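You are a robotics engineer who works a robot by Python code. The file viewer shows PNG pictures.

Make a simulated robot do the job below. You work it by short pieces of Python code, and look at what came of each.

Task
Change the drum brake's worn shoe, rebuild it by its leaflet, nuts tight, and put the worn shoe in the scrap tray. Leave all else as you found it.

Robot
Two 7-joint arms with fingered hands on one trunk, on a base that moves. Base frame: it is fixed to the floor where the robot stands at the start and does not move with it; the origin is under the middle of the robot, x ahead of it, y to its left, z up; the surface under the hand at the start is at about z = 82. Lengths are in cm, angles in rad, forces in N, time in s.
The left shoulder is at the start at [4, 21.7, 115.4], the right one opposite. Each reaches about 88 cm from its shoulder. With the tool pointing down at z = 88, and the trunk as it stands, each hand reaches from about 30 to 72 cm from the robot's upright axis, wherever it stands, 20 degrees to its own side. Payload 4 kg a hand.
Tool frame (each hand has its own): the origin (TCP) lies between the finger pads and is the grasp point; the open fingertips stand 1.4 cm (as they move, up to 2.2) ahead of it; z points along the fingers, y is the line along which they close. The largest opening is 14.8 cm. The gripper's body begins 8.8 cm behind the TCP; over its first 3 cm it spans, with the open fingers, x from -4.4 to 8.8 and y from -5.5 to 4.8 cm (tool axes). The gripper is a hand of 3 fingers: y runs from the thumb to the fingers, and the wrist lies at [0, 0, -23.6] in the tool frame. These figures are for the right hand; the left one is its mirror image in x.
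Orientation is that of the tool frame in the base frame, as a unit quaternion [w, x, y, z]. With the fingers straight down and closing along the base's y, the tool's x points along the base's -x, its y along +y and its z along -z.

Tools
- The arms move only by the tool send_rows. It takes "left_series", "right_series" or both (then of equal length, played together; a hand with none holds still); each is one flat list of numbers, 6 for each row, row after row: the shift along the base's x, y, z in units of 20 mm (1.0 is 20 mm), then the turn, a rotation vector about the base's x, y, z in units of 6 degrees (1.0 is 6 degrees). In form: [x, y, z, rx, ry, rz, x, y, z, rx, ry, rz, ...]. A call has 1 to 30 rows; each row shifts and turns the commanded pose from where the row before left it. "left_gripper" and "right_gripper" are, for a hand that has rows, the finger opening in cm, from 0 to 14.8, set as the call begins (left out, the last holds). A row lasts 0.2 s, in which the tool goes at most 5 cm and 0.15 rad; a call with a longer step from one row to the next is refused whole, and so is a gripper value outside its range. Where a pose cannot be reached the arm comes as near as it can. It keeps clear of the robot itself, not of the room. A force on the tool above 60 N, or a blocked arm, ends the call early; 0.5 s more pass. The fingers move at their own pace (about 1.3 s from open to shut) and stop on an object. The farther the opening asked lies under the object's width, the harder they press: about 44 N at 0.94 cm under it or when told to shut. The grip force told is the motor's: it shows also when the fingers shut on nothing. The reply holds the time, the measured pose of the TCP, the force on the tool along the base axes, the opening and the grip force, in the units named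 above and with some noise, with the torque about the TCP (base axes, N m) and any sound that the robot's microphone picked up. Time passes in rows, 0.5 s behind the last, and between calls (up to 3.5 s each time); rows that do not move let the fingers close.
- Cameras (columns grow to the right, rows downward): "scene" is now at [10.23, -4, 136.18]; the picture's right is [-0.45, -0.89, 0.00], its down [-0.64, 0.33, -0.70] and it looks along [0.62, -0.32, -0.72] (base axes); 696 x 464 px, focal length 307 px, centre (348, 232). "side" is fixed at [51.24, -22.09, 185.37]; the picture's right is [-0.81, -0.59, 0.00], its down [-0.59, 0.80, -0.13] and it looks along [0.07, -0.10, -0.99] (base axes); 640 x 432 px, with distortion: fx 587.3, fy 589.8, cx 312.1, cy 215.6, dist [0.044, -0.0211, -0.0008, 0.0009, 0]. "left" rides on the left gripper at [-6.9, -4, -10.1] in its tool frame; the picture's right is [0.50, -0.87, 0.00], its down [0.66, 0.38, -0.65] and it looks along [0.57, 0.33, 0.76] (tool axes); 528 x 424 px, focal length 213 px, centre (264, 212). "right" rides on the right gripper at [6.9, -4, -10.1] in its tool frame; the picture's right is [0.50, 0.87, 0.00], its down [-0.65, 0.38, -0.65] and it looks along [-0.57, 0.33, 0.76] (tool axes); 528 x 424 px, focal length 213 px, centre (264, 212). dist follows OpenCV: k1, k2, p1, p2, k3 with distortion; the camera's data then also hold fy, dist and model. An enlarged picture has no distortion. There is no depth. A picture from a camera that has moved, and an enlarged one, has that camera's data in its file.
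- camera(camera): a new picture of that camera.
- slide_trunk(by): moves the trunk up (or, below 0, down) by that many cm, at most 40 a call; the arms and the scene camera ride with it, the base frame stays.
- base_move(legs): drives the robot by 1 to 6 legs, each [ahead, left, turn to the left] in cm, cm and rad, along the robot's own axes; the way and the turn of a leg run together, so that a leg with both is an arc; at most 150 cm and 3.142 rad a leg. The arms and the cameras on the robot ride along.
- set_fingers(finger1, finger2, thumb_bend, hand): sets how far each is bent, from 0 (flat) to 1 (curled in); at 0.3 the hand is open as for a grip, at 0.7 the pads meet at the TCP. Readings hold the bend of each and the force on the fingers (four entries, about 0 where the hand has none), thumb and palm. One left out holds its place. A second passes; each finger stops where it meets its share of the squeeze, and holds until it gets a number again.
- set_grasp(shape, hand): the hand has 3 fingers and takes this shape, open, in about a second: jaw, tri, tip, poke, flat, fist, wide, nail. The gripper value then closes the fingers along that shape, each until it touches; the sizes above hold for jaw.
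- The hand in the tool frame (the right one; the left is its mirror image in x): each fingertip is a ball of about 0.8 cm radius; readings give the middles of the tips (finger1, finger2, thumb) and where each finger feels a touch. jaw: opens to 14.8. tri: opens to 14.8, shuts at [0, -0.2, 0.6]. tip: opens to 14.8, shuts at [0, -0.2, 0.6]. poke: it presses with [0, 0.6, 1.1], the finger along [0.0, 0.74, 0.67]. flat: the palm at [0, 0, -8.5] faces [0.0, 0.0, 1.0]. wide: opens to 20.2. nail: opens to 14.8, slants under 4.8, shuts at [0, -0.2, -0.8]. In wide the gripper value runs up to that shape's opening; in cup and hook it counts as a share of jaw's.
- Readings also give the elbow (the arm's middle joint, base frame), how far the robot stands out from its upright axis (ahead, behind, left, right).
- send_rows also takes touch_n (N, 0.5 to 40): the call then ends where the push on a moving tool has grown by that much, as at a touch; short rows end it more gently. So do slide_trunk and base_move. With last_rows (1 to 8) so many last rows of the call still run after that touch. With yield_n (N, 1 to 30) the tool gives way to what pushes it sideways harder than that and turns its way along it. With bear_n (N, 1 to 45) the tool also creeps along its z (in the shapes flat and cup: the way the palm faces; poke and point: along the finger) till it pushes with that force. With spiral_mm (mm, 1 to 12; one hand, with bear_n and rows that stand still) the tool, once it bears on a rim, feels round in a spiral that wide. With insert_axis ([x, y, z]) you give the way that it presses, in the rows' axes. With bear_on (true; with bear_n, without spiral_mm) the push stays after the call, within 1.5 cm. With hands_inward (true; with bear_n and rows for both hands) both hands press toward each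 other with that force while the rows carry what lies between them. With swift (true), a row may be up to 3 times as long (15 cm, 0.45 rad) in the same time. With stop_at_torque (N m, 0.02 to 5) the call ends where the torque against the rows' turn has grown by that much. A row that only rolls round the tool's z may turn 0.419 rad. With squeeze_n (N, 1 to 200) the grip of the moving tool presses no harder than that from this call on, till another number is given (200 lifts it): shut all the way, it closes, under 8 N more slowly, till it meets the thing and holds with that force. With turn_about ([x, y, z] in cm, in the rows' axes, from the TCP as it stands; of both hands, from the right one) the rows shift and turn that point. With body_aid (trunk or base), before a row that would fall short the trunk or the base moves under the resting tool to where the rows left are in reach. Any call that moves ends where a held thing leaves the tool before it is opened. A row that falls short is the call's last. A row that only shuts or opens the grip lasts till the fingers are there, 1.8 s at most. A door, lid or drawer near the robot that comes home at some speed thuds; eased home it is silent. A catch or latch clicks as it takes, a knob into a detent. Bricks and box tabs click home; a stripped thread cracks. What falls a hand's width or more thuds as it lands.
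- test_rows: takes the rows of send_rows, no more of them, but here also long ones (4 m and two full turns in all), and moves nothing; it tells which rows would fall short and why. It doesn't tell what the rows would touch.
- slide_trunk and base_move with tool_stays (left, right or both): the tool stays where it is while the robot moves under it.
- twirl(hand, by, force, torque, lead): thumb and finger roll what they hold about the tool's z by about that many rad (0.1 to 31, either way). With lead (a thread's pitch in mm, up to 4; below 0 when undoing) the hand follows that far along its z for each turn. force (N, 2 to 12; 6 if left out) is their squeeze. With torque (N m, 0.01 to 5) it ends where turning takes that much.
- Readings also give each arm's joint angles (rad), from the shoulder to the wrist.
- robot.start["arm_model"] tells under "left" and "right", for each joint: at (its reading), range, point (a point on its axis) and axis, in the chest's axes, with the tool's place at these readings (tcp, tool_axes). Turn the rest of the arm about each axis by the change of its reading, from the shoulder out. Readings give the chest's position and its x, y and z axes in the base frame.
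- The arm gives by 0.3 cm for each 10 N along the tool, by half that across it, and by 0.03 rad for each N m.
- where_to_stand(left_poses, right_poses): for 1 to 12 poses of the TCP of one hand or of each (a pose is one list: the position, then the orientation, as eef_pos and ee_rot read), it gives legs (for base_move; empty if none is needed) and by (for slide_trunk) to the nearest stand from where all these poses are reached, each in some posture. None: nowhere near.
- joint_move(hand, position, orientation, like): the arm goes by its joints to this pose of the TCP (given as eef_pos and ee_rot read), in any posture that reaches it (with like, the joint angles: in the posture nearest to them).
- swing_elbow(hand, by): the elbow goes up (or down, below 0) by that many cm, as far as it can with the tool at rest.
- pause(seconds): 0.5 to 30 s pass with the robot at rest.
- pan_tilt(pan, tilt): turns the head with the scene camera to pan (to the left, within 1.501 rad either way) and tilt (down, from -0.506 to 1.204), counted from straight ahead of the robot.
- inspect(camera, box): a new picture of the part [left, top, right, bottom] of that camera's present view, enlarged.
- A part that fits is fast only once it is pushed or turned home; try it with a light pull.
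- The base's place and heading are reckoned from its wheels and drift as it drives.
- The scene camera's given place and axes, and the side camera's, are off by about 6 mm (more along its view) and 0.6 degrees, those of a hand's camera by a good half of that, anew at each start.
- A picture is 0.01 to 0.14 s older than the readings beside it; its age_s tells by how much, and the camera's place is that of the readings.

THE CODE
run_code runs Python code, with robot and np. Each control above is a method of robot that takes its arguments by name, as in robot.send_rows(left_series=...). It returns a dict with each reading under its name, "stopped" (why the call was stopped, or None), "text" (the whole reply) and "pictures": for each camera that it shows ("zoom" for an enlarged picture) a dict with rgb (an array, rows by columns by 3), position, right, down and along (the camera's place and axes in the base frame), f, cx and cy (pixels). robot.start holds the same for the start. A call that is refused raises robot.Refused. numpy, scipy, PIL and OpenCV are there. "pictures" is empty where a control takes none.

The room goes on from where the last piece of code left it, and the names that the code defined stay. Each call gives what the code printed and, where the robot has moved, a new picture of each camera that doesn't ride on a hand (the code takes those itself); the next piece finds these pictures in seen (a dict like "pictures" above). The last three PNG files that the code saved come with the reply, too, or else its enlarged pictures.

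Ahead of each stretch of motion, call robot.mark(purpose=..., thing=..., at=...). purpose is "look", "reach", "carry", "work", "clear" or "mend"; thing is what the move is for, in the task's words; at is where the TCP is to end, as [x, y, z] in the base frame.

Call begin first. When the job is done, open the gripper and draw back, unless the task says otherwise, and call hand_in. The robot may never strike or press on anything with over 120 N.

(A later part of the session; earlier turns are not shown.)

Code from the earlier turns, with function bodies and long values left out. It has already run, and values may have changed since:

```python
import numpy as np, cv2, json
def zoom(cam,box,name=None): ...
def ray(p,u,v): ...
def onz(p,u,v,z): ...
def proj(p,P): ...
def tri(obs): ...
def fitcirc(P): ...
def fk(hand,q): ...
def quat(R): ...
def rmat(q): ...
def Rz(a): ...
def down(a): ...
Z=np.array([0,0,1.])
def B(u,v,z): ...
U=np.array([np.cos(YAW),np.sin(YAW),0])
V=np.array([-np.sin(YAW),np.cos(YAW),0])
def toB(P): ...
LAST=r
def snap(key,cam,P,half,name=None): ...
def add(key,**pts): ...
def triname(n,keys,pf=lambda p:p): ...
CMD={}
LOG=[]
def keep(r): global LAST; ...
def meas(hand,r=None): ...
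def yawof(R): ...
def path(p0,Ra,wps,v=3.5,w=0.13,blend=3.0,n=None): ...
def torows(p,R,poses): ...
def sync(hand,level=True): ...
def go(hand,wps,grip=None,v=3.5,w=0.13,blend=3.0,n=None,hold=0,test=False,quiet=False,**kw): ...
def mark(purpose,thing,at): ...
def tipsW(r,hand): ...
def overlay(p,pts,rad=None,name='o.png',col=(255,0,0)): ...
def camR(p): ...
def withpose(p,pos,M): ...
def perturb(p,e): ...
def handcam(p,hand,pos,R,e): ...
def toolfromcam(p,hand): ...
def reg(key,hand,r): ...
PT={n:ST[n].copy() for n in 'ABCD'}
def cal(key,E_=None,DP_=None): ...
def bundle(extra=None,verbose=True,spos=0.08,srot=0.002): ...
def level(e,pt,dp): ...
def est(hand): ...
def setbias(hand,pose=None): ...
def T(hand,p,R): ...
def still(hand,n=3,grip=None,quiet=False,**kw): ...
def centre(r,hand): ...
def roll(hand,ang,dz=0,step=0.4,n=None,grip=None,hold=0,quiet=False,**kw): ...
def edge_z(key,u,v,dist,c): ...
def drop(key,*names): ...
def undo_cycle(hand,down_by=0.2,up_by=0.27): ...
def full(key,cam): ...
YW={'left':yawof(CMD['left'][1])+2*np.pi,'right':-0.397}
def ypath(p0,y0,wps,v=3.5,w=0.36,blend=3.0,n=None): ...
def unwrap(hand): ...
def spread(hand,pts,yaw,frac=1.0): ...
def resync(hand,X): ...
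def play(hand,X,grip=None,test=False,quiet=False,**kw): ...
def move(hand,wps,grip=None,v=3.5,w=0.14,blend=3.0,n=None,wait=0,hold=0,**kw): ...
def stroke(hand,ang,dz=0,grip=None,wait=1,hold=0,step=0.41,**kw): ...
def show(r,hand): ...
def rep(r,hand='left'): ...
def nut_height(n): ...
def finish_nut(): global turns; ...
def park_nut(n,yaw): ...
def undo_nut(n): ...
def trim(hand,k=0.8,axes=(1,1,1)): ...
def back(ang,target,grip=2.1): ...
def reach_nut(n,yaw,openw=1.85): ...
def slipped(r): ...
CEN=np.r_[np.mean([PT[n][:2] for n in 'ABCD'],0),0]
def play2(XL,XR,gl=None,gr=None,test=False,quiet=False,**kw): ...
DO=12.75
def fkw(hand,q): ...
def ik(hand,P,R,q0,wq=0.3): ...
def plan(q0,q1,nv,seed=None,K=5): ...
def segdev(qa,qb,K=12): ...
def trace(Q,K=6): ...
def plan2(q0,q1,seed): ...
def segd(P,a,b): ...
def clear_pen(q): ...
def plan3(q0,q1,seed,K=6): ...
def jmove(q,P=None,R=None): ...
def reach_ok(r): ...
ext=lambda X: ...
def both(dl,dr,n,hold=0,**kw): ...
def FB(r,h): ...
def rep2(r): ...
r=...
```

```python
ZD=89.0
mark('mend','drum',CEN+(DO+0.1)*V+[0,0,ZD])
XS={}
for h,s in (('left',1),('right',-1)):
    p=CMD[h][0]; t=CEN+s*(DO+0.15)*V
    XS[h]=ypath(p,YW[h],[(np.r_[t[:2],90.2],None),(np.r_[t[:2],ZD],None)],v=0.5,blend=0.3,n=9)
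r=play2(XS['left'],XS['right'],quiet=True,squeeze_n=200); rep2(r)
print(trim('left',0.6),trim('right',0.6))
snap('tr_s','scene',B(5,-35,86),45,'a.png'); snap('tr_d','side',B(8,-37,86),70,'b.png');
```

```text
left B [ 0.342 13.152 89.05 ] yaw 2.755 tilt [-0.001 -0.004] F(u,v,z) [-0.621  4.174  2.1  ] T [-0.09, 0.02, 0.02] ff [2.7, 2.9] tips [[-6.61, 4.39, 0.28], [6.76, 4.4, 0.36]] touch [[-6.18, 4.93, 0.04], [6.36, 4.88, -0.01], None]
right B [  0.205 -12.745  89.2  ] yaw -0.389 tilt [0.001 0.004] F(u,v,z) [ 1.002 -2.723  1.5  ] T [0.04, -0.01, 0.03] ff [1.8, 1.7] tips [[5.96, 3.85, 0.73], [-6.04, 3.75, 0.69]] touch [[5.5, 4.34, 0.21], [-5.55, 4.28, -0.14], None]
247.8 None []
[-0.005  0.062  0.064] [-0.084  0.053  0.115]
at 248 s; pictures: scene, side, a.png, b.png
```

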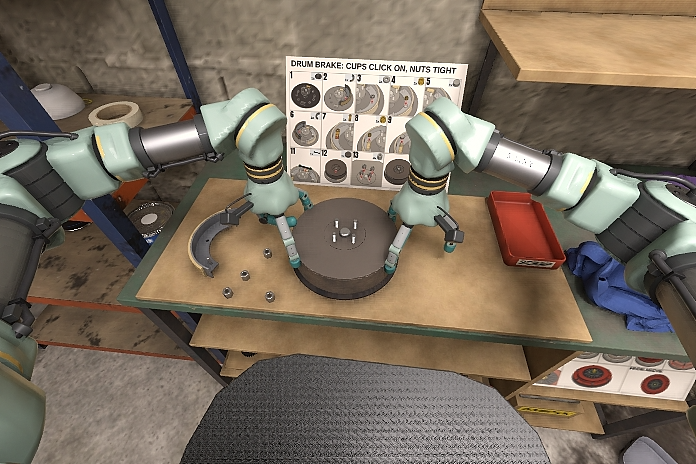

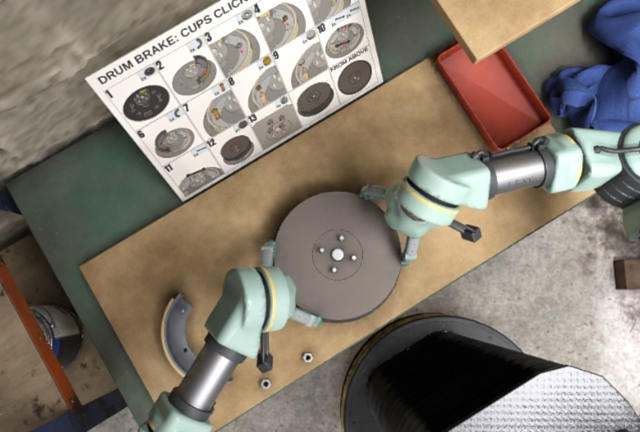

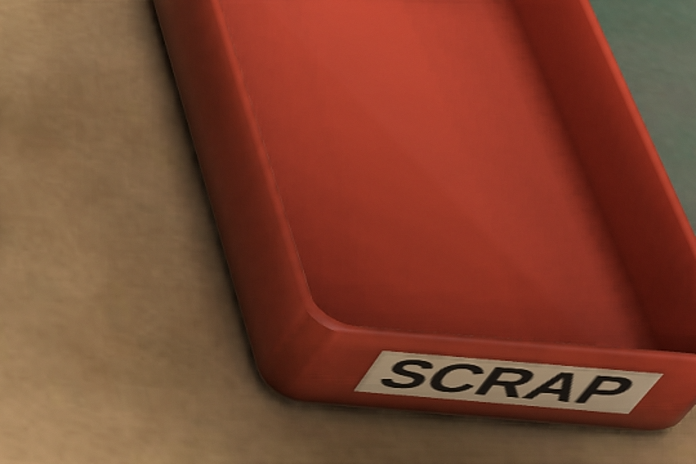

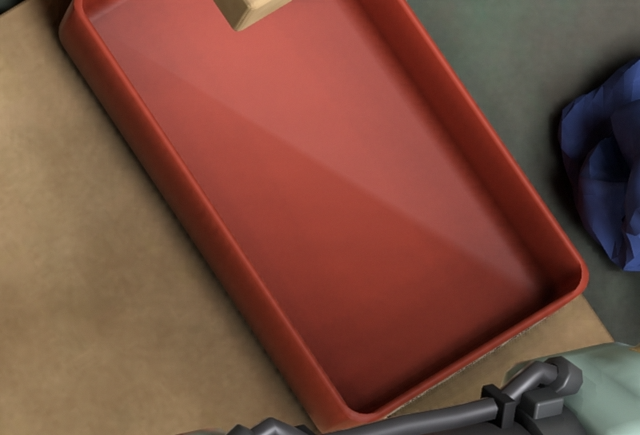

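```python
for nm,pk,(u,v),z in (('tray rim near-left','tr_d',(352,418),86.6),('left rim far','tr_d',(80,8),86.6),('near-right','tr_d',(590,280),86.6),('left foot','tr_d',(310,420),83.5),('left foot far','tr_d',(60,45),83.5),('s rim','tr_s',(305,315),86.6),('s foot','tr_s',(255,375),83.5)): print(nm,toB(onz(cal(pk),u,v,z)))
mark('work','drum',CEN+(DO-1)*V+[0,0,ZD])
r=both(-1.1*V,1.0*V+0.1*U,5,hold=3,quiet=True); rep2(r)
r=both(-0.6*V,0.6*V,4,hold=3,quiet=True); rep2(r)
```

```text
tray rim near-left [  1.302 -32.897  86.6  ]
left rim far [ 19.941 -32.988  86.6  ]
near-right [  1.027 -43.418  86.6  ]
left foot [  2.203 -32.714  83.5  ]
left foot far [ 19.795 -32.733  83.5  ]
s rim [  1.416 -32.494  86.6  ]
s foot [  1.735 -32.449  83.5  ]
left B [ 0.29  12.537 89.07 ] yaw 2.757 tilt [-0.002 -0.002] F(u,v,z) [-0.453 17.989  3.72 ] T [-0.16, 0.07, -0.06] ff [9.3, 8.5] tips [[-6.67, 3.82, 0.41], [6.88, 3.89, 0.33]] touch [[-6.37, 4.25, -0.08], [6.48, 4.35, -0.09], None]
right B [  0.49  -12.013  88.94 ] yaw -0.392 tilt [0. 0.] F(u,v,z) [  0.036 -10.104   0.87 ] T [0.04, -0.02, 0.04] ff [7.0, 6.5] tips [[6.4, 3.41, 0.64], [-6.4, 3.49, 0.58]] touch [[6.2, 4.0, -0.22], [-6.17, 4.15, -0.14], None]
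250.1 None []
left B [ 0.453 12.085 89.19 ] yaw 2.759 tilt [-0.002 -0.002] F(u,v,z) [-0.753 24.422  3.99 ] T [-0.24, 0.11, -0.05] ff [12.6, 11.4] tips [[-6.68, 3.49, 0.43], [6.89, 3.54, 0.37]] touch [[-6.54, 3.98, -0.24], [6.64, 4.08, -0.38], None]
right B [  0.462 -11.917  88.94 ] yaw -0.392 tilt [-0.002 -0.002] F(u,v,z) [ -1.284 -23.956   1.48 ] T [0.14, -0.03, 0.2] ff [14.8, 11.9] tips [[6.4, 3.41, 0.64], [-6.4, 3.49, 0.58]] touch [[6.26, 4.0, -0.21], [-6.07, 3.96, -0.1], None]
252.2 None []
at 252 s; pictures: scene, side
```

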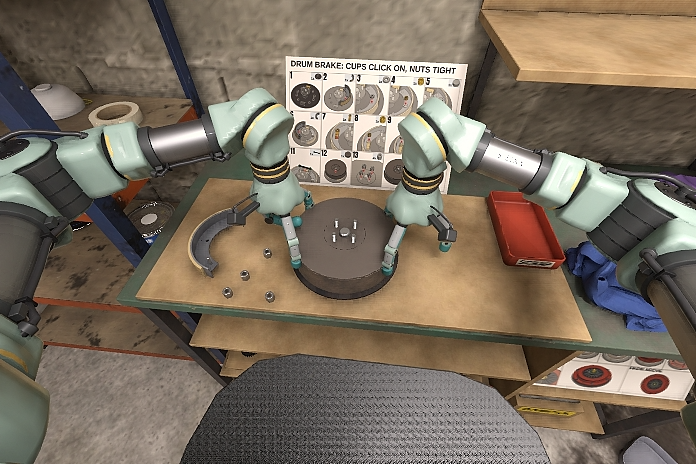

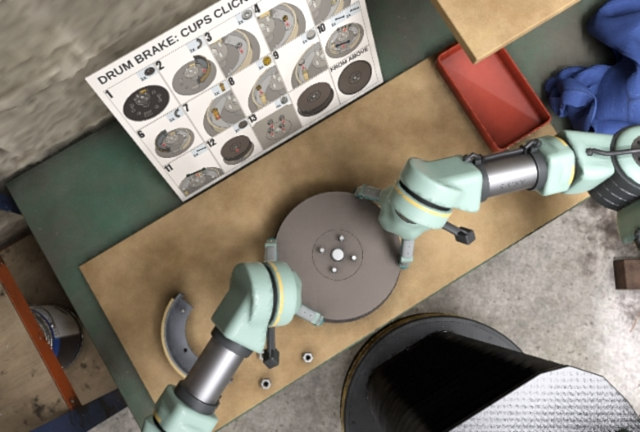

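```python
r=both(1.1*Z,0.95*Z+0.05*U,5,hold=3,quiet=True); rep2(r)
snap('t1','scene',PT['hub'],28,'a.png'); snap('t3','scene',B(-4,0,87),80,'c.png');
```

```text
left B [ 0.356 12.056 89.6  ] yaw 2.763 tilt [-0.001  0.018] F(u,v,z) [ 0.01  21.569 -9.1  ] T [0.31, -0.11, 0.05] ff [11.9, 11.9] tips [[-6.74, 3.35, 0.5], [6.9, 3.53, 0.33]] touch [[-6.47, 3.84, -0.06], [6.61, 4.01, -0.19], None]
right B [  0.405 -12.016  89.17 ] yaw -0.387 tilt [-0.014 -0.018] F(u,v,z) [ -2.312 -26.308 -10.94 ] T [-0.46, 0.03, 0.32] ff [18.2, 13.8] tips [[6.42, 3.58, 0.56], [-6.4, 3.6, 0.5]] touch [[6.13, 4.08, -0.18], [-6.06, 4.03, -0.21], None]
254.1 None []
at 254 s; pictures: scene, side, a.png, c.png
```

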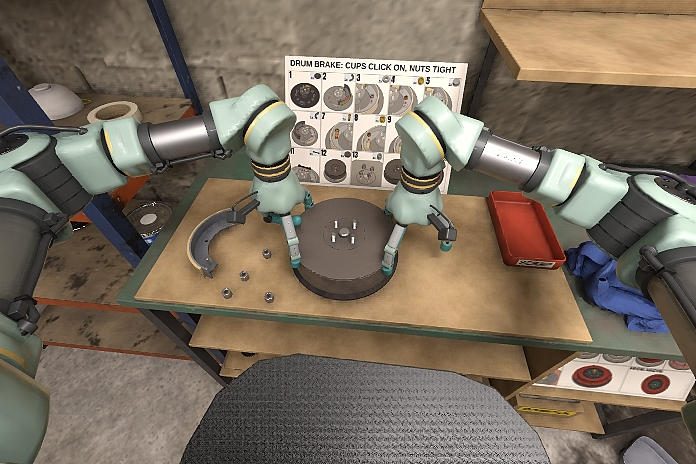

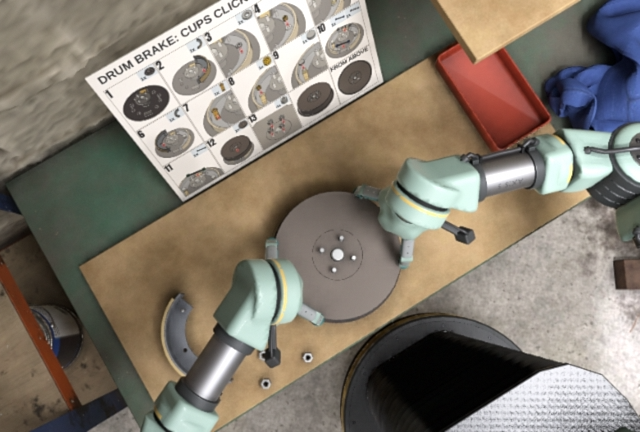

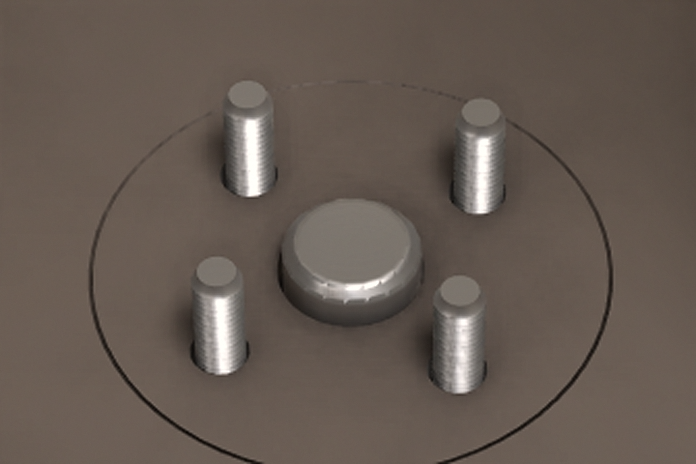

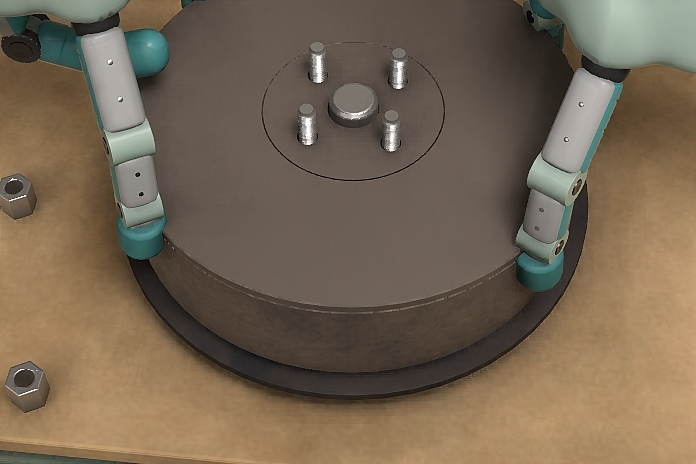

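```python
r=both(0.55*Z-0.6*V,0.5*Z+0.1*V-0.1*U,5,hold=3,quiet=True); rep2(r)
snap('t1','scene',PT['hub'],28,'a.png'); snap('t3','scene',B(-4,0,87),80,'c.png');
```

```text
left B [ 0.429 11.665 90.09 ] yaw 2.763 tilt [0.002 0.022] F(u,v,z) [-0.166 25.341 -8.68 ] T [0.36, -0.16, -0.1] ff [14.7, 13.7] tips [[-6.94, 3.13, 0.51], [7.11, 3.28, 0.43]] touch [[-6.57, 3.58, 0.42], [6.81, 3.68, 0.45], None]
right B [  0.373 -12.018  89.66 ] yaw -0.391 tilt [-0.016 -0.021] F(u,v,z) [ -2.012 -28.767 -12.44 ] T [-0.56, 0.15, 0.29] ff [20.1, 16.0] tips [[6.28, 3.6, 0.65], [-6.43, 3.58, 0.67]] touch [[6.1, 4.07, -0.02], [-6.07, 4.09, 0.0], None]
255.9 None []
at 256 s; pictures: scene, side, a.png, c.png
```

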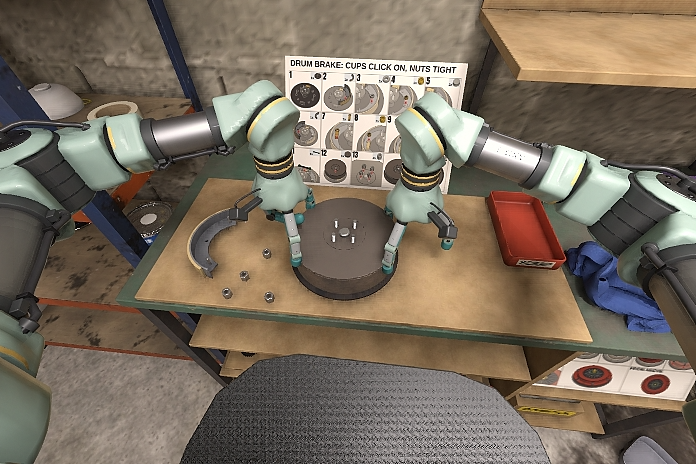

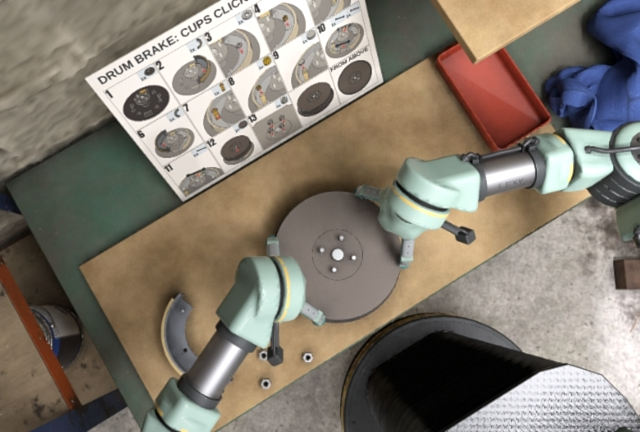

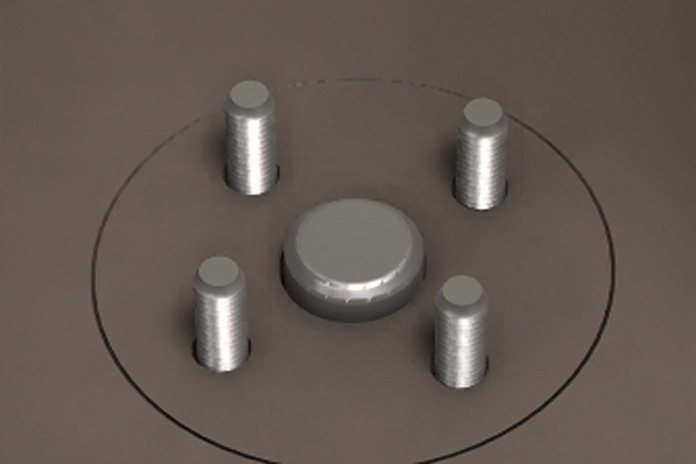

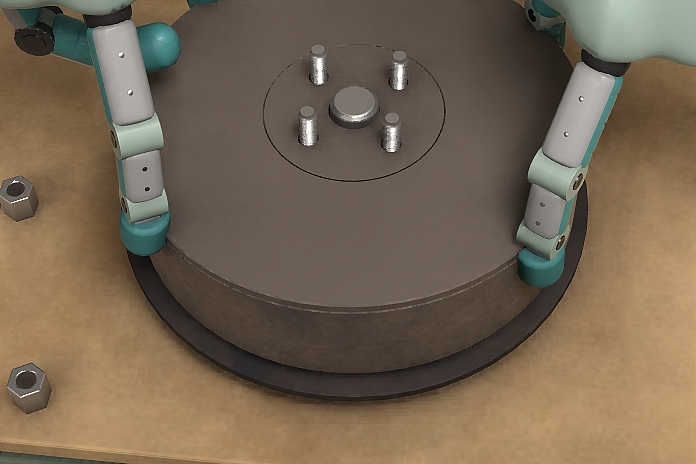

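```python
for r in LOG[-5:]: print({k:r[k] for k in ('left_gripper_force','right_gripper_force','left_bend','right_bend','left_shape','left_grip_width')},r['left_fingertips'][2])
snap('t1','left',CMD['left'][0]+6.9*-U-3.2*V+[0,0,0.5],75,'a.png'); snap('t2','right',CMD['right'][0]+6.4*-U+3.5*V+[0,0,0.5],75,'b.png')
snap('t3','left',CMD['left'][0]+6.9*U-3.2*V+[0,0,0.5],55,'c.png');
```

```text
{'left_gripper_force': 2.4, 'right_gripper_force': 0.1, 'left_bend': [0.32, 0.31, 1.0], 'right_bend': [0.36, 0.36, 0.35], 'left_shape': 'fingers', 'left_grip_width': 6.43} [-0.05, 2.82, -3.85]
{'left_gripper_force': 9.0, 'right_gripper_force': 0.0, 'left_bend': [0.33, 0.32, 1.0], 'right_bend': [0.35, 0.35, 0.35], 'left_shape': 'fingers', 'left_grip_width': 6.46} [-0.05, 2.82, -3.85]
{'left_gripper_force': 11.9, 'right_gripper_force': 0.0, 'left_bend': [0.34, 0.33, 1.0], 'right_bend': [0.35, 0.35, 0.35], 'left_shape': 'fingers', 'left_grip_width': 6.49} [-0.05, 2.82, -3.85]
{'left_gripper_force': 12.1, 'right_gripper_force': 0.1, 'left_bend': [0.34, 0.32, 1.0], 'right_bend': [0.35, 0.35, 0.35], 'left_shape': 'fingers', 'left_grip_width': 6.5} [-0.05, 2.82, -3.85]
{'left_gripper_force': 14.2, 'right_gripper_force': 0.1, 'left_bend': [0.34, 0.33, 1.0], 'right_bend': [0.35, 0.35, 0.35], 'left_shape': 'fingers', 'left_grip_width': 6.59} [-0.05, 2.82, -3.85]
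at 256 s; pictures: a.png, b.png, c.png
```

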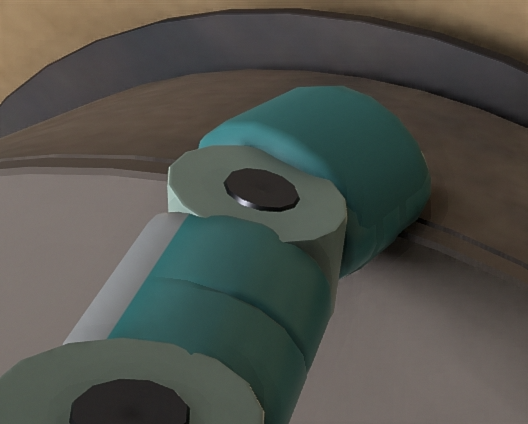

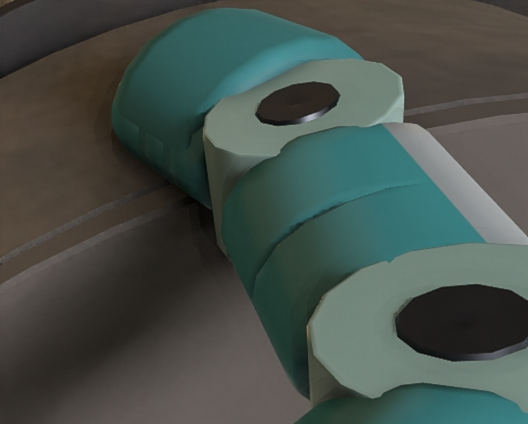

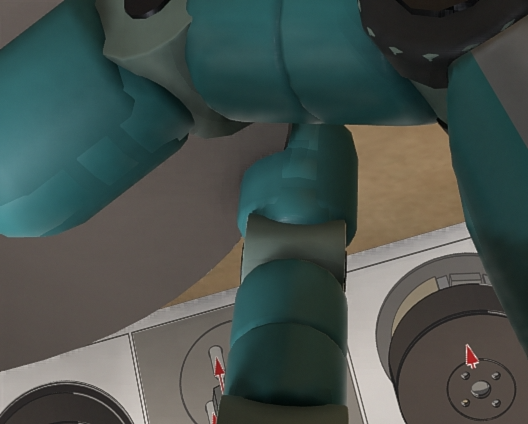

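```python
print(toB(CMD['left'][0]),toB(CMD['right'][0]))
mark('mend','drum',CEN+DO*V+[0,0,88.8])
XS={}
for h,s,o in (('left',1,0.45),('right',-1,0.0)):
    p=CMD[h][0]; t=CEN+s*(DO+o)*V
    XS[h]=ypath(p,YW[h],[(np.r_[(p[:2]+t[:2])/2,89.7],None),(np.r_[t[:2],89.6],None),(np.r_[t[:2],88.75],None)],v=0.55,blend=0.3,n=10)
r=play2(XS['left'],XS['right'],quiet=True); rep2(r)
mark('work','drum',CEN+(DO-1.5)*V+[0,0,88.8])
r=both(-3.0*V,1.9*V,7,hold=3,quiet=True); rep2(r)
```

```text
[ 0.352 10.82  90.714] [  0.332 -11.018  90.565]
left B [ 0.341 13.259 88.88 ] yaw 2.755 tilt [-0.003 -0.004] F(u,v,z) [0.298 5.629 2.1  ] T [-0.11, 0.04, 0.0] ff [3.2, 3.0] tips [[-6.55, 4.58, 0.23], [6.91, 4.68, 0.23]] touch [[-6.29, 5.06, -0.08], [6.47, 5.13, -0.1], None]
right B [  0.306 -12.78   88.81 ] yaw -0.387 tilt [0.003 0.006] F(u,v,z) [-1.783 -8.609  3.7  ] T [0.14, -0.02, 0.16] ff [7.3, 5.4] tips [[5.99, 4.08, 0.57], [-5.96, 3.89, 0.69]] touch [[5.77, 4.57, 0.4], [-5.64, 4.47, 0.43], None]
258.6 None []
left B [ 0.433 11.418 88.95 ] yaw 2.763 tilt [-0.008 -0.009] F(u,v,z) [-1.752 36.757  7.14 ] T [-0.52, 0.29, -0.23] ff [20.2, 17.2] tips [[-6.87, 2.88, 0.4], [6.97, 3.07, 0.41]] touch [[-6.78, 3.45, -0.76], [6.72, 3.62, -0.75], None]
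right B [  0.428 -11.596  88.58 ] yaw -0.397 tilt [0.    0.002] F(u,v,z) [ -1.15  -27.994   1.7  ] T [0.22, -0.15, 0.18] ff [16.3, 14.2] tips [[6.6, 3.26, 0.66], [-6.62, 3.23, 0.47]] touch [[6.31, 3.72, -0.08], [-6.41, 3.86, -0.33], None]
261.3 None []
at 261 s; pictures: scene, side
```

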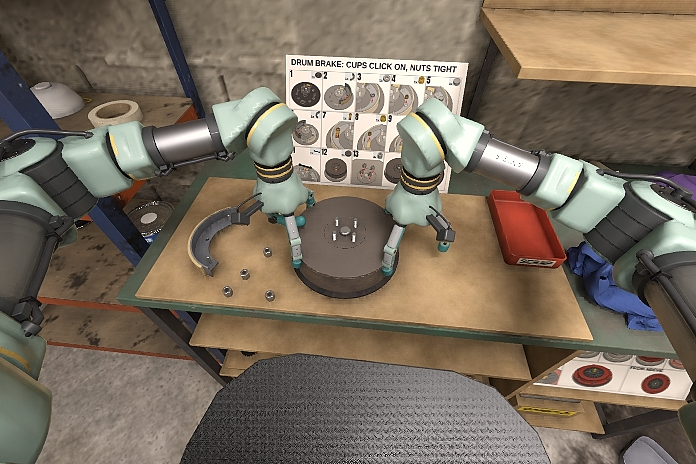

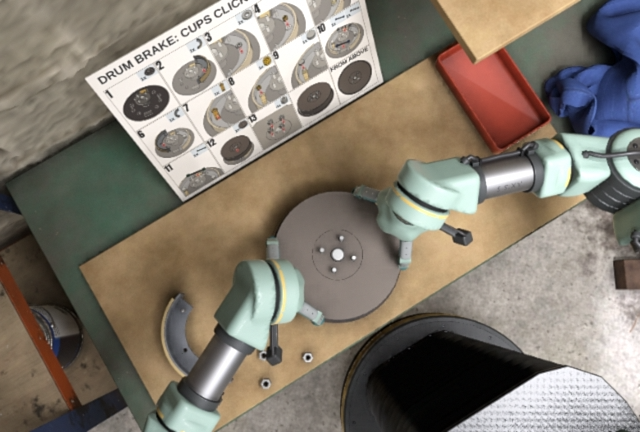

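```python
r=both(-0.25*V+0.3*Z-0.05*U,0.65*V+0.1*Z-0.05*U,3,hold=2,quiet=True); rep2(r)
r=both(1.5*Z,1.5*Z,6,hold=3,quiet=True); rep2(r)
snap('t1','scene',PT['hub'],28,'a.png'); snap('t3','scene',B(-4,0,87),80,'c.png');
```

```text
left B [ 0.33 11.3  89.11] yaw 2.765 tilt [-0.006  0.001] F(u,v,z) [-0.423 41.683  2.74 ] T [-0.4, 0.29, -0.16] ff [22.1, 19.6] tips [[-6.88, 2.57, 0.53], [7.01, 2.87, 0.41]] touch [[-6.6, 3.18, -0.67], [6.8, 3.43, -0.86], None]
right B [  0.434 -11.583  88.62 ] yaw -0.401 tilt [0. 0.] F(u,v,z) [ -1.397 -45.934   3.04 ] T [0.34, -0.16, 0.21] ff [25.7, 23.2] tips [[6.67, 3.29, 0.62], [-6.52, 3.28, 0.57]] touch [[6.41, 3.67, -0.08], [-6.17, 3.77, -0.14], None]
263.0 None []
left B [ 0.35  11.038 89.77 ] yaw 2.765 tilt [0.    0.022] F(u,v,z) [ -1.038  36.832 -10.49 ] T [0.3, -0.13, -0.08] ff [20.5, 18.9] tips [[-6.9, 2.49, 0.59], [7.08, 2.78, 0.44]] touch [[-6.68, 2.95, 0.04], [6.91, 3.34, -0.11], None]
right B [  0.447 -11.642  89.27 ] yaw -0.403 tilt [-0.018 -0.019] F(u,v,z) [ -0.934 -41.718 -14.03 ] T [-0.37, 0.12, 0.07] ff [23.8, 22.9] tips [[6.67, 3.29, 0.62], [-6.46, 3.35, 0.59]] touch [[6.5, 3.67, -0.33], [-6.2, 3.77, 0.1], None]
264.9 None []
at 265 s; pictures: scene, side, a.png, c.png
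```

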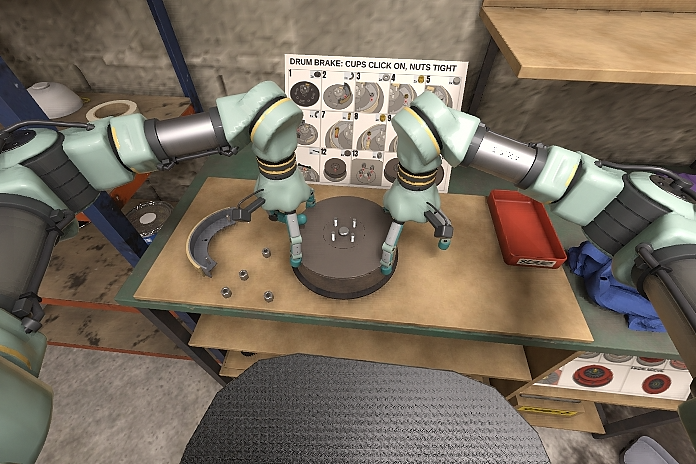

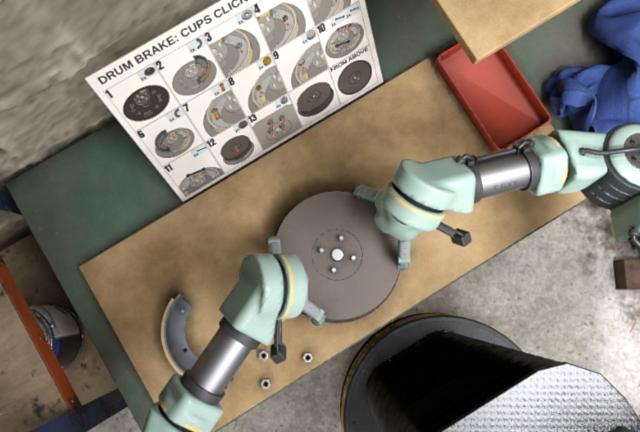

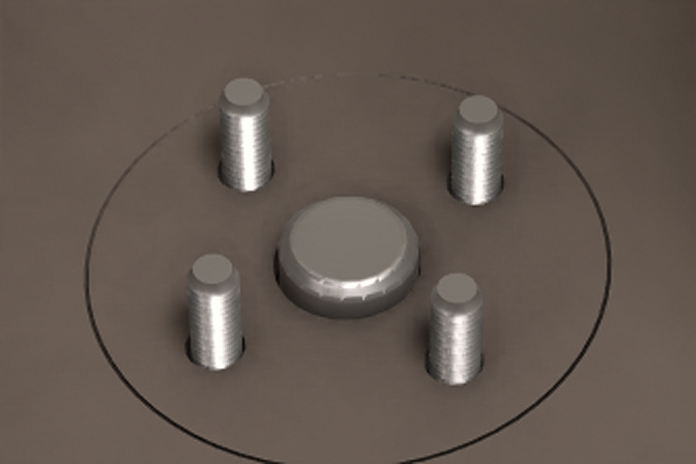

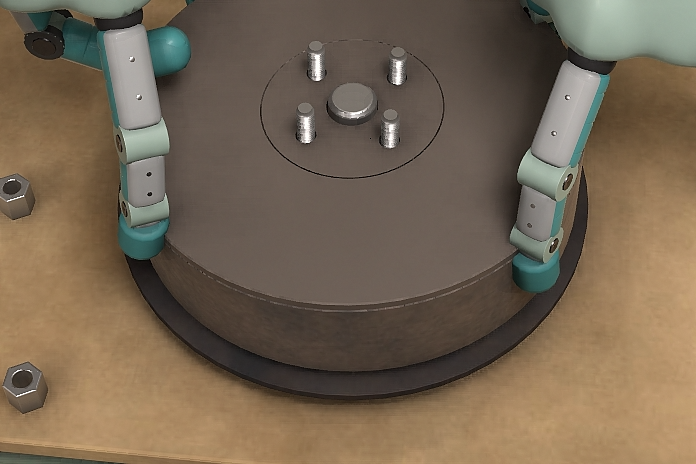

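```python
def studlen(name=None):
    p=snap('t1','scene',PT['hub'],28,name); return p
r=both(-1.15*V+0.1*Z-0.05*U,0.15*V-0.25*Z-0.03*U,5,hold=3,quiet=True); rep2(r)
studlen('a.png'); snap('t3','scene',B(-4,0,87),80,'c.png');
```

```text
left B [ 0.473 10.311 89.97 ] yaw 2.778 tilt [-0.004  0.025] F(u,v,z) [-0.088 44.649 -7.12 ] T [0.26, -0.01, 0.15] ff [22.5, 24.3] tips [[-6.95, 1.73, 0.41], [7.24, 2.12, 0.36]] touch [[-6.8, 2.24, 0.44], [7.04, 2.68, 0.11], None]
right B [  0.464 -11.365  89.27 ] yaw -0.405 tilt [-0.017 -0.015] F(u,v,z) [ -1.384 -45.702 -10.57 ] T [-0.17, 0.05, 0.16] ff [25.4, 24.0] tips [[6.61, 2.96, 0.59], [-6.49, 3.2, 0.61]] touch [[6.4, 3.45, -0.49], [-6.36, 3.69, -0.02], None]
266.8 None []
at 267 s; pictures: scene, side, a.png, c.png
```

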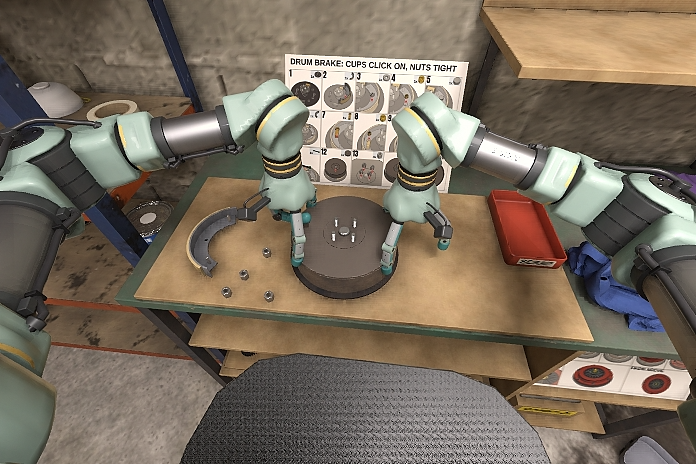

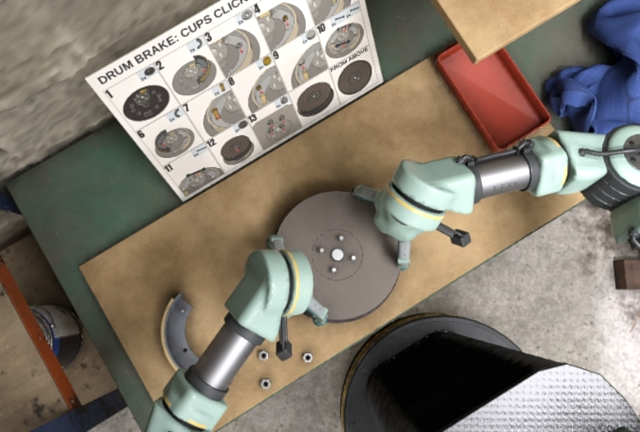

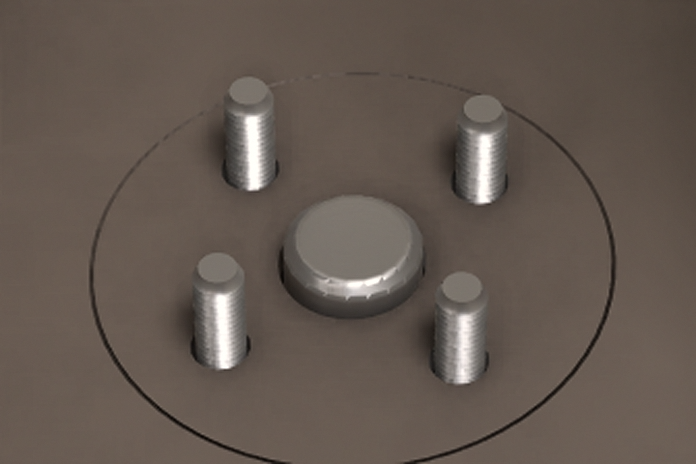

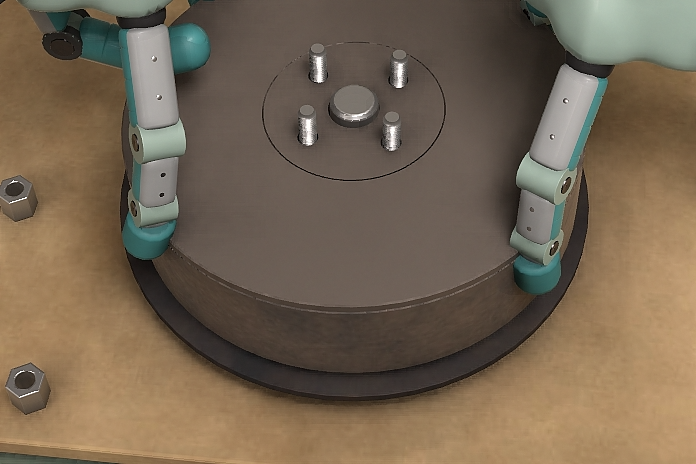

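```python
PHI=np.radians(35); AX=Rz(PHI)@V; AT=Rz(PHI)@U
mark('mend','drum',CEN+(DO+1.6)*AX+[0,0,88.8])
XS={}
for h,s,o in (('left',1,1.7),('right',-1,1.3)):
    p=CMD[h][0]; t=CEN+s*(DO+o)*V
    XS[h]=ypath(p,YW[h],[(np.r_[p[:2]+s*0.4*V[:2],89.5],None),(np.r_[t[:2],89.2],None)],v=0.6,blend=0.3,n=10)
r=play2(XS['left'],XS['right'],quiet=True); rep2(r)
n=10; XS={'left':[],'right':[]}
for h,s,o0 in (('left',1,1.7),('right',-1,1.3)):
    for i in range(n):
        f=0.5-0.5*np.cos(np.pi*(i+1)/n); a=PHI*f
        XS[h].append(np.r_[(CEN+s*(DO+o0+(0.9-o0)*f**3)*(Rz(a)@V))[:2],89.2-0.4*f,YW[h]+a])
PARK=B(-4.5,-21.7,0); sh=PARK-CEN
r=play2(ext(XS['left']),ext(XS['right']),test=True)
if reach_ok(r):
    r=play2(XS['left'],XS['right'],gl=13,quiet=True,touch_n=8); rep2(r); print(r['left_shape'],r['left_fingertips'])
snap('t3','scene',B(-2,0,87),130,'c.png');
```

```text
left B [ 0.297 14.267 89.32 ] yaw 2.755 tilt [ 0. -0.] F(u,v,z) [0.175 1.691 0.   ] T [-0.02, -0.01, 0.04] ff [0.0, 0.9] tips [[-5.94, 4.92, 0.32], [6.42, 5.18, 0.22]] touch [None, [5.97, 5.85, 0.24], None]
right B [  0.56  -13.961  89.   ] yaw -0.378 tilt [-0.004  0.001] F(u,v,z) [-0.686 -0.172 -0.5  ] T [0.06, -0.01, -0.03] ff [0.0, 0.1] tips [[5.12, 4.43, 0.74], [-5.39, 4.19, 0.76]] touch None
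269.6 stopped in row 10 (left hand): the held thing left the tool; the commanded pose is now the measured one []
22 every row is in reach
left fingertips at the last pose, as now bent (base frame): [[31.2, -40.2, 86.3], [43.3, -37.7, 86.4], [36.5, -36.8, 90.5]]
right fingertips at the last pose, as now bent (base frame): [[36.2, -57.6, 85.8], [46.5, -55.3, 85.8], [43.8, -67.7, 85.9]]
left B [-7.639 11.271 88.81 ] yaw -2.921 tilt [-0.002 -0.   ] F(u,v,z) [-0.281  0.425 -0.5  ] T [-0.01, -0.01, 0.01] ff [0.0, 0.1] tips [[-6.24, 3.7, 0.57], [6.36, 3.64, 0.69]] touch None
right B [  8.381 -10.946  88.86 ] yaw 0.224 tilt [-0.006 -0.003] F(u,v,z) [0.291 0.875 0.2  ] T [-0.01, -0.03, 0.02] ff [0.0, 0.0] tips [[6.25, 3.61, 0.61], [-6.36, 3.66, 0.6]] touch None
274.0 None []
tip [[-6.24, 3.7, 0.57], [6.36, 3.64, 0.69], [0.04, -7.34, 0.61]]
at 274 s; pictures: scene, side, c.png
```

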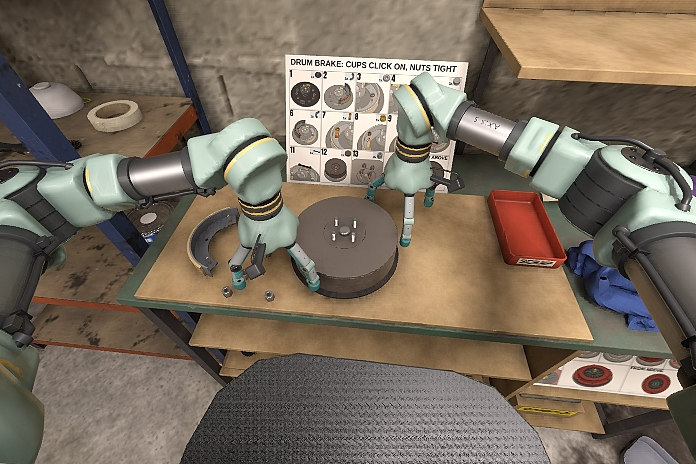

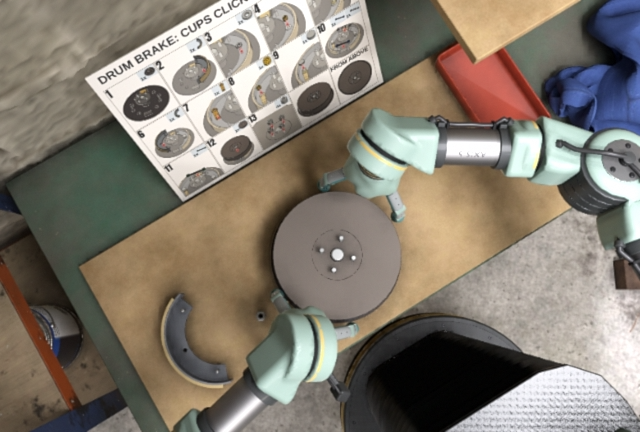

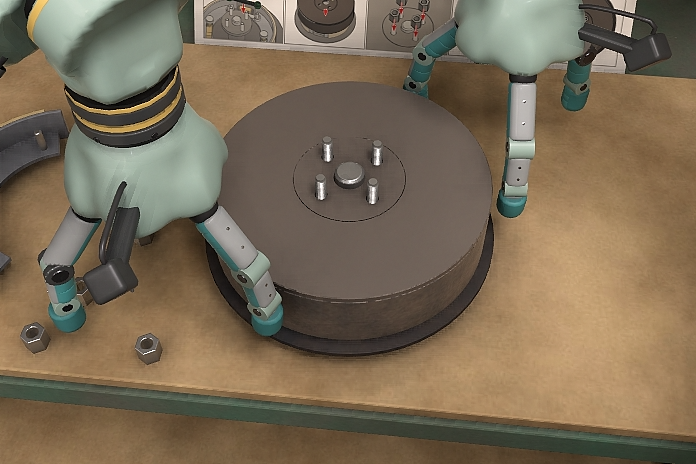

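```python
def FA(r,h):
    f=np.array(r.get(h+'_mean force') or r[h+'_force']); return np.array([f@AT,f@AX,f[2]])
def rep2(r):
    for h in ('left','right'):
        p,R=meas(h,r); print(h,'B',toB(p),'yaw',round(yawof(R),3),'tilt',R[:2,2],'F(t,a,z)',FA(r,h),'T',r[h+'_wrist_torque'],'ff',r[h+'_finger forces'][:2],'tips',r[h+'_fingertips'][:2],'touch z',[t[2] for t in r.get(h+'_touch') or [] if t])
    print(r['time_s'],r['stopped'],[l for l in r['text'].split('\n') if 'reach' in l or 'sound' in l or 'hear' in l])
print(trim('left'),trim('right'))
tl=CEN+(DO-1.2)*AX+[0,0,88.8]; tr=CEN-(DO-1.2)*AX+[0,0,88.8]
mark('work','drum',tl)
r=both(tl-CMD['left'][0],tr-CMD['right'][0],7,hold=4,quiet=True); rep2(r)
```

```text
[-0.087 -0.003  0.03 ] [ 0.186 -0.008  0.031]
left B [-6.428 10.155 88.71 ] yaw -2.911 tilt [-0.01   0.001] F(t,a,z) [ 1.599 13.553  0.91 ] T [-0.14, 0.05, 0.17] ff [8.5, 10.4] tips [[-6.49, 3.44, 0.57], [6.57, 3.3, 0.57]] touch z [-0.42, -1.62]
right B [ 7.25  -9.788 88.7  ] yaw 0.216 tilt [-0.003 -0.006] F(t,a,z) [  0.006 -12.811   0.88 ] T [0.12, 0.04, -0.06] ff [8.8, 9.4] tips [[6.44, 3.47, 0.6], [-6.58, 3.39, 0.65]] touch z [-1.46, -0.3]
276.9 None []
at 277 s; pictures: scene, side
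```

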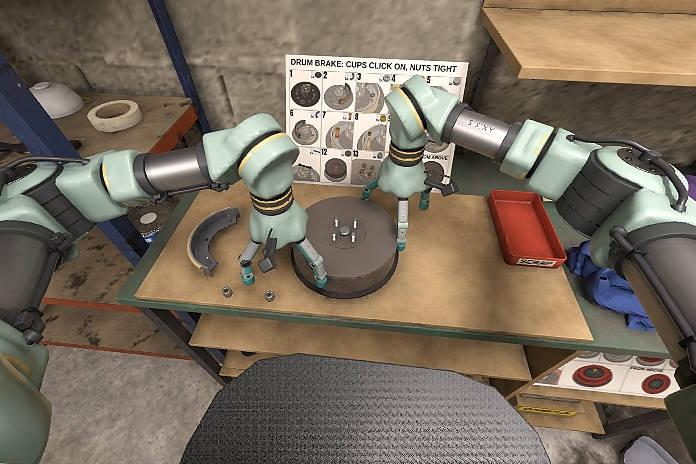

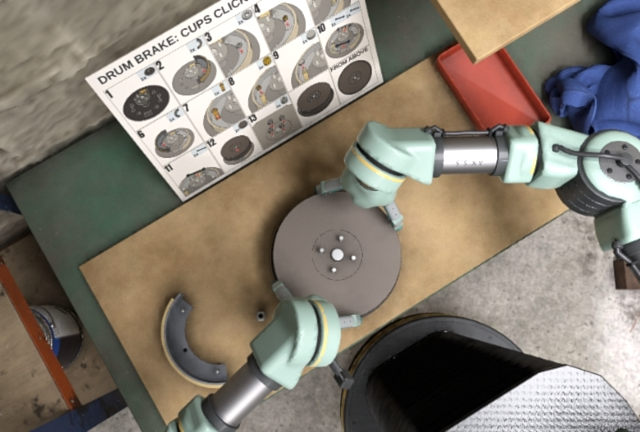

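```python
r=both(-0.75*AX+0.05*AT,0.75*AX,4,hold=5,quiet=True); rep2(r)
```

```text
left B [-6.424 10.038 88.59 ] yaw -2.905 tilt [-0.011  0.005] F(t,a,z) [ 3.195 36.286  4.47 ] T [-0.36, -0.18, 0.26] ff [20.7, 24.0] tips [[-6.49, 3.44, 0.57], [6.56, 3.45, 0.54]] touch z [-0.41, -1.6]
right B [ 7.288 -9.826 88.69 ] yaw 0.21 tilt [-0.003 -0.014] F(t,a,z) [ -0.434 -30.013   0.46 ] T [0.15, 0.14, -0.02] ff [19.0, 19.3] tips [[6.51, 3.53, 0.53], [-6.51, 3.47, 0.65]] touch z [-1.45, -0.2]
279.4 None []
at 279 s; pictures: scene, side
```

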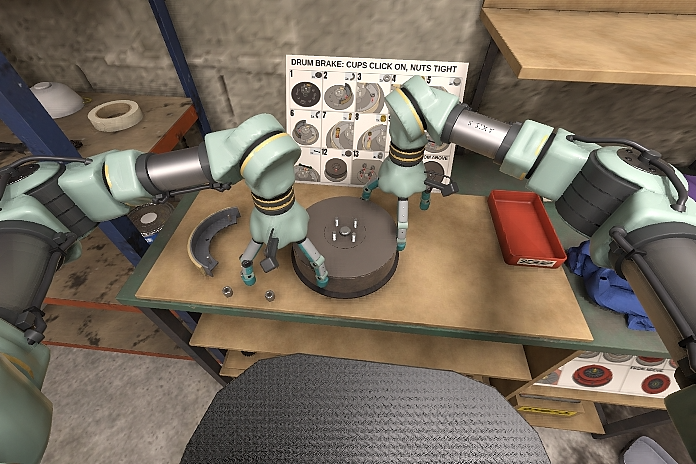

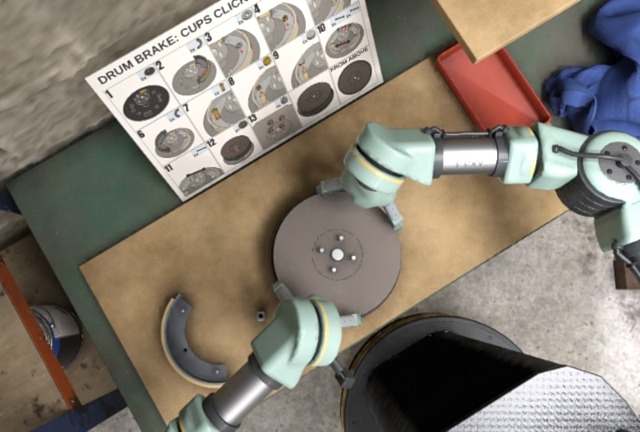

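```python
r=both(-0.15*AX+0.1*AT+0.3*Z,0.38*AX+0.1*Z,3,hold=2,quiet=True); rep2(r)
r=both(1.4*Z,1.4*Z,6,hold=3,quiet=True); rep2(r)
studlen('a.png'); snap('t3','scene',B(-4,0,87),80,'c.png');
```

```text
left B [-6.453 10.004 88.81 ] yaw -2.905 tilt [-0.012  0.013] F(t,a,z) [ 1.914 40.434 -0.35 ] T [-0.18, -0.27, 0.19] ff [23.6, 25.6] tips [[-6.5, 3.28, 0.52], [6.49, 3.27, 0.61]] touch z [-0.38, -1.6]
right B [ 7.308 -9.796 88.7  ] yaw 0.212 tilt [-0.    -0.016] F(t,a,z) [ -2.281 -38.576   0.5  ] T [0.2, 0.18, 0.13] ff [25.5, 24.0] tips [[6.46, 3.42, 0.58], [-6.51, 3.47, 0.65]] touch z [-1.55, -0.21]
281.1 None []
left B [-6.397  9.973 89.64 ] yaw -2.909 tilt [-0.018  0.034] F(t,a,z) [ -0.091  37.301 -13.27 ] T [0.37, -0.16, -0.01] ff [24.6, 24.3] tips [[-6.5, 3.28, 0.52], [6.5, 3.38, 0.65]] touch z [-0.51, -0.16]
right B [ 7.195 -9.918 89.41 ] yaw 0.208 tilt [-0.004 -0.035] F(t,a,z) [ -0.769 -36.439 -14.06 ] T [-0.4, 0.13, 0.04] ff [25.2, 25.2] tips [[6.43, 3.46, 0.57], [-6.51, 3.47, 0.65]] touch z [-0.08, -0.3]
283.1 None []
at 283 s; pictures: scene, side, a.png, c.png
```

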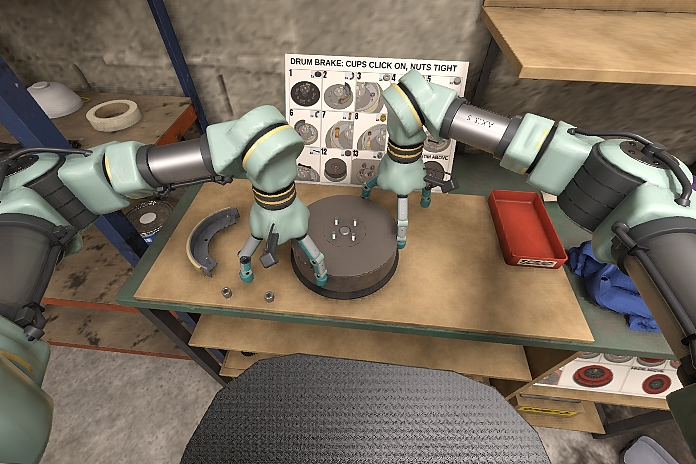

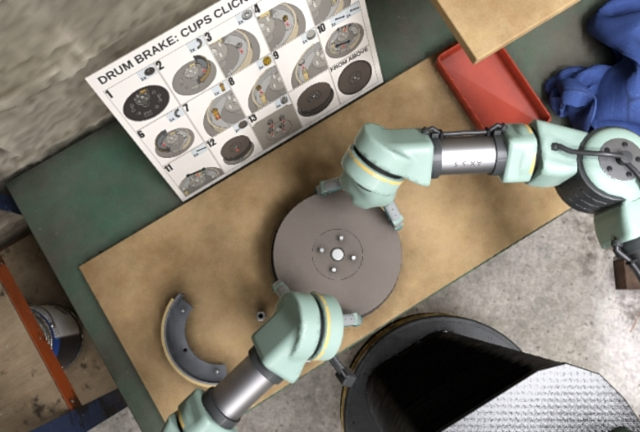

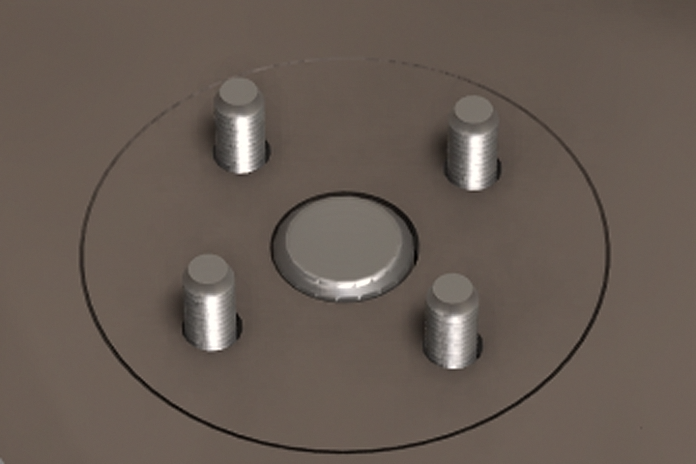

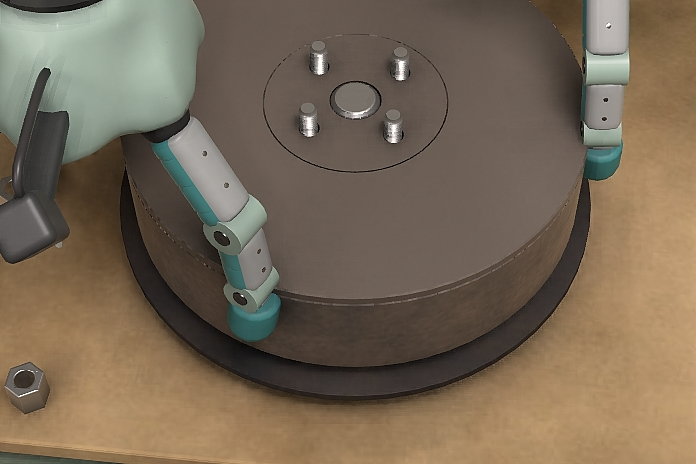

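```python
mark('carry','drum',CMD['left'][0]+8*Z)
r=both(-0.3*AX+0.3*Z,0.3*AX+0.4*Z,4,hold=2,quiet=True); rep2(r)
def smooth2(d_list,v=1.0,blend=1.5,hold=2,n=None,**kw):
    X={h:ypath(CMD[h][0],YW[h],[(CMD[h][0]+d,None) for d in d_list],v=v,blend=blend,n=n) for h in ('left','right')}
    for h in X: X[h]+=[X[h][-1]]*hold
    return play2(X['left'],X['right'],quiet=True,**kw)
if 42<FA(r,'left')[1]<53:
    r=smooth2([2.4*Z],v=0.5); rep2(r)
studlen('a.png'); snap('t3','scene',B(-4,0,87),80,'c.png');
```

```text
left B [-6.404  9.83  89.82 ] yaw -2.907 tilt [-0.018  0.034] F(t,a,z) [  0.626  39.958 -13.4  ] T [0.32, -0.17, 0.06] ff [25.9, 26.1] tips [[-6.48, 3.25, 0.55], [6.51, 3.26, 0.6]] touch z [-0.54, -0.39]
right B [ 7.104 -9.642 89.84 ] yaw 0.208 tilt [-0.009 -0.029] F(t,a,z) [ -0.742 -38.711 -13.59 ] T [-0.38, 0.19, 0.09] ff [25.8, 25.5] tips [[6.41, 3.2, 0.7], [-6.49, 3.2, 0.67]] touch z [-0.2, -0.28]
285.0 None []
at 285 s; pictures: scene, side, a.png, c.png
```

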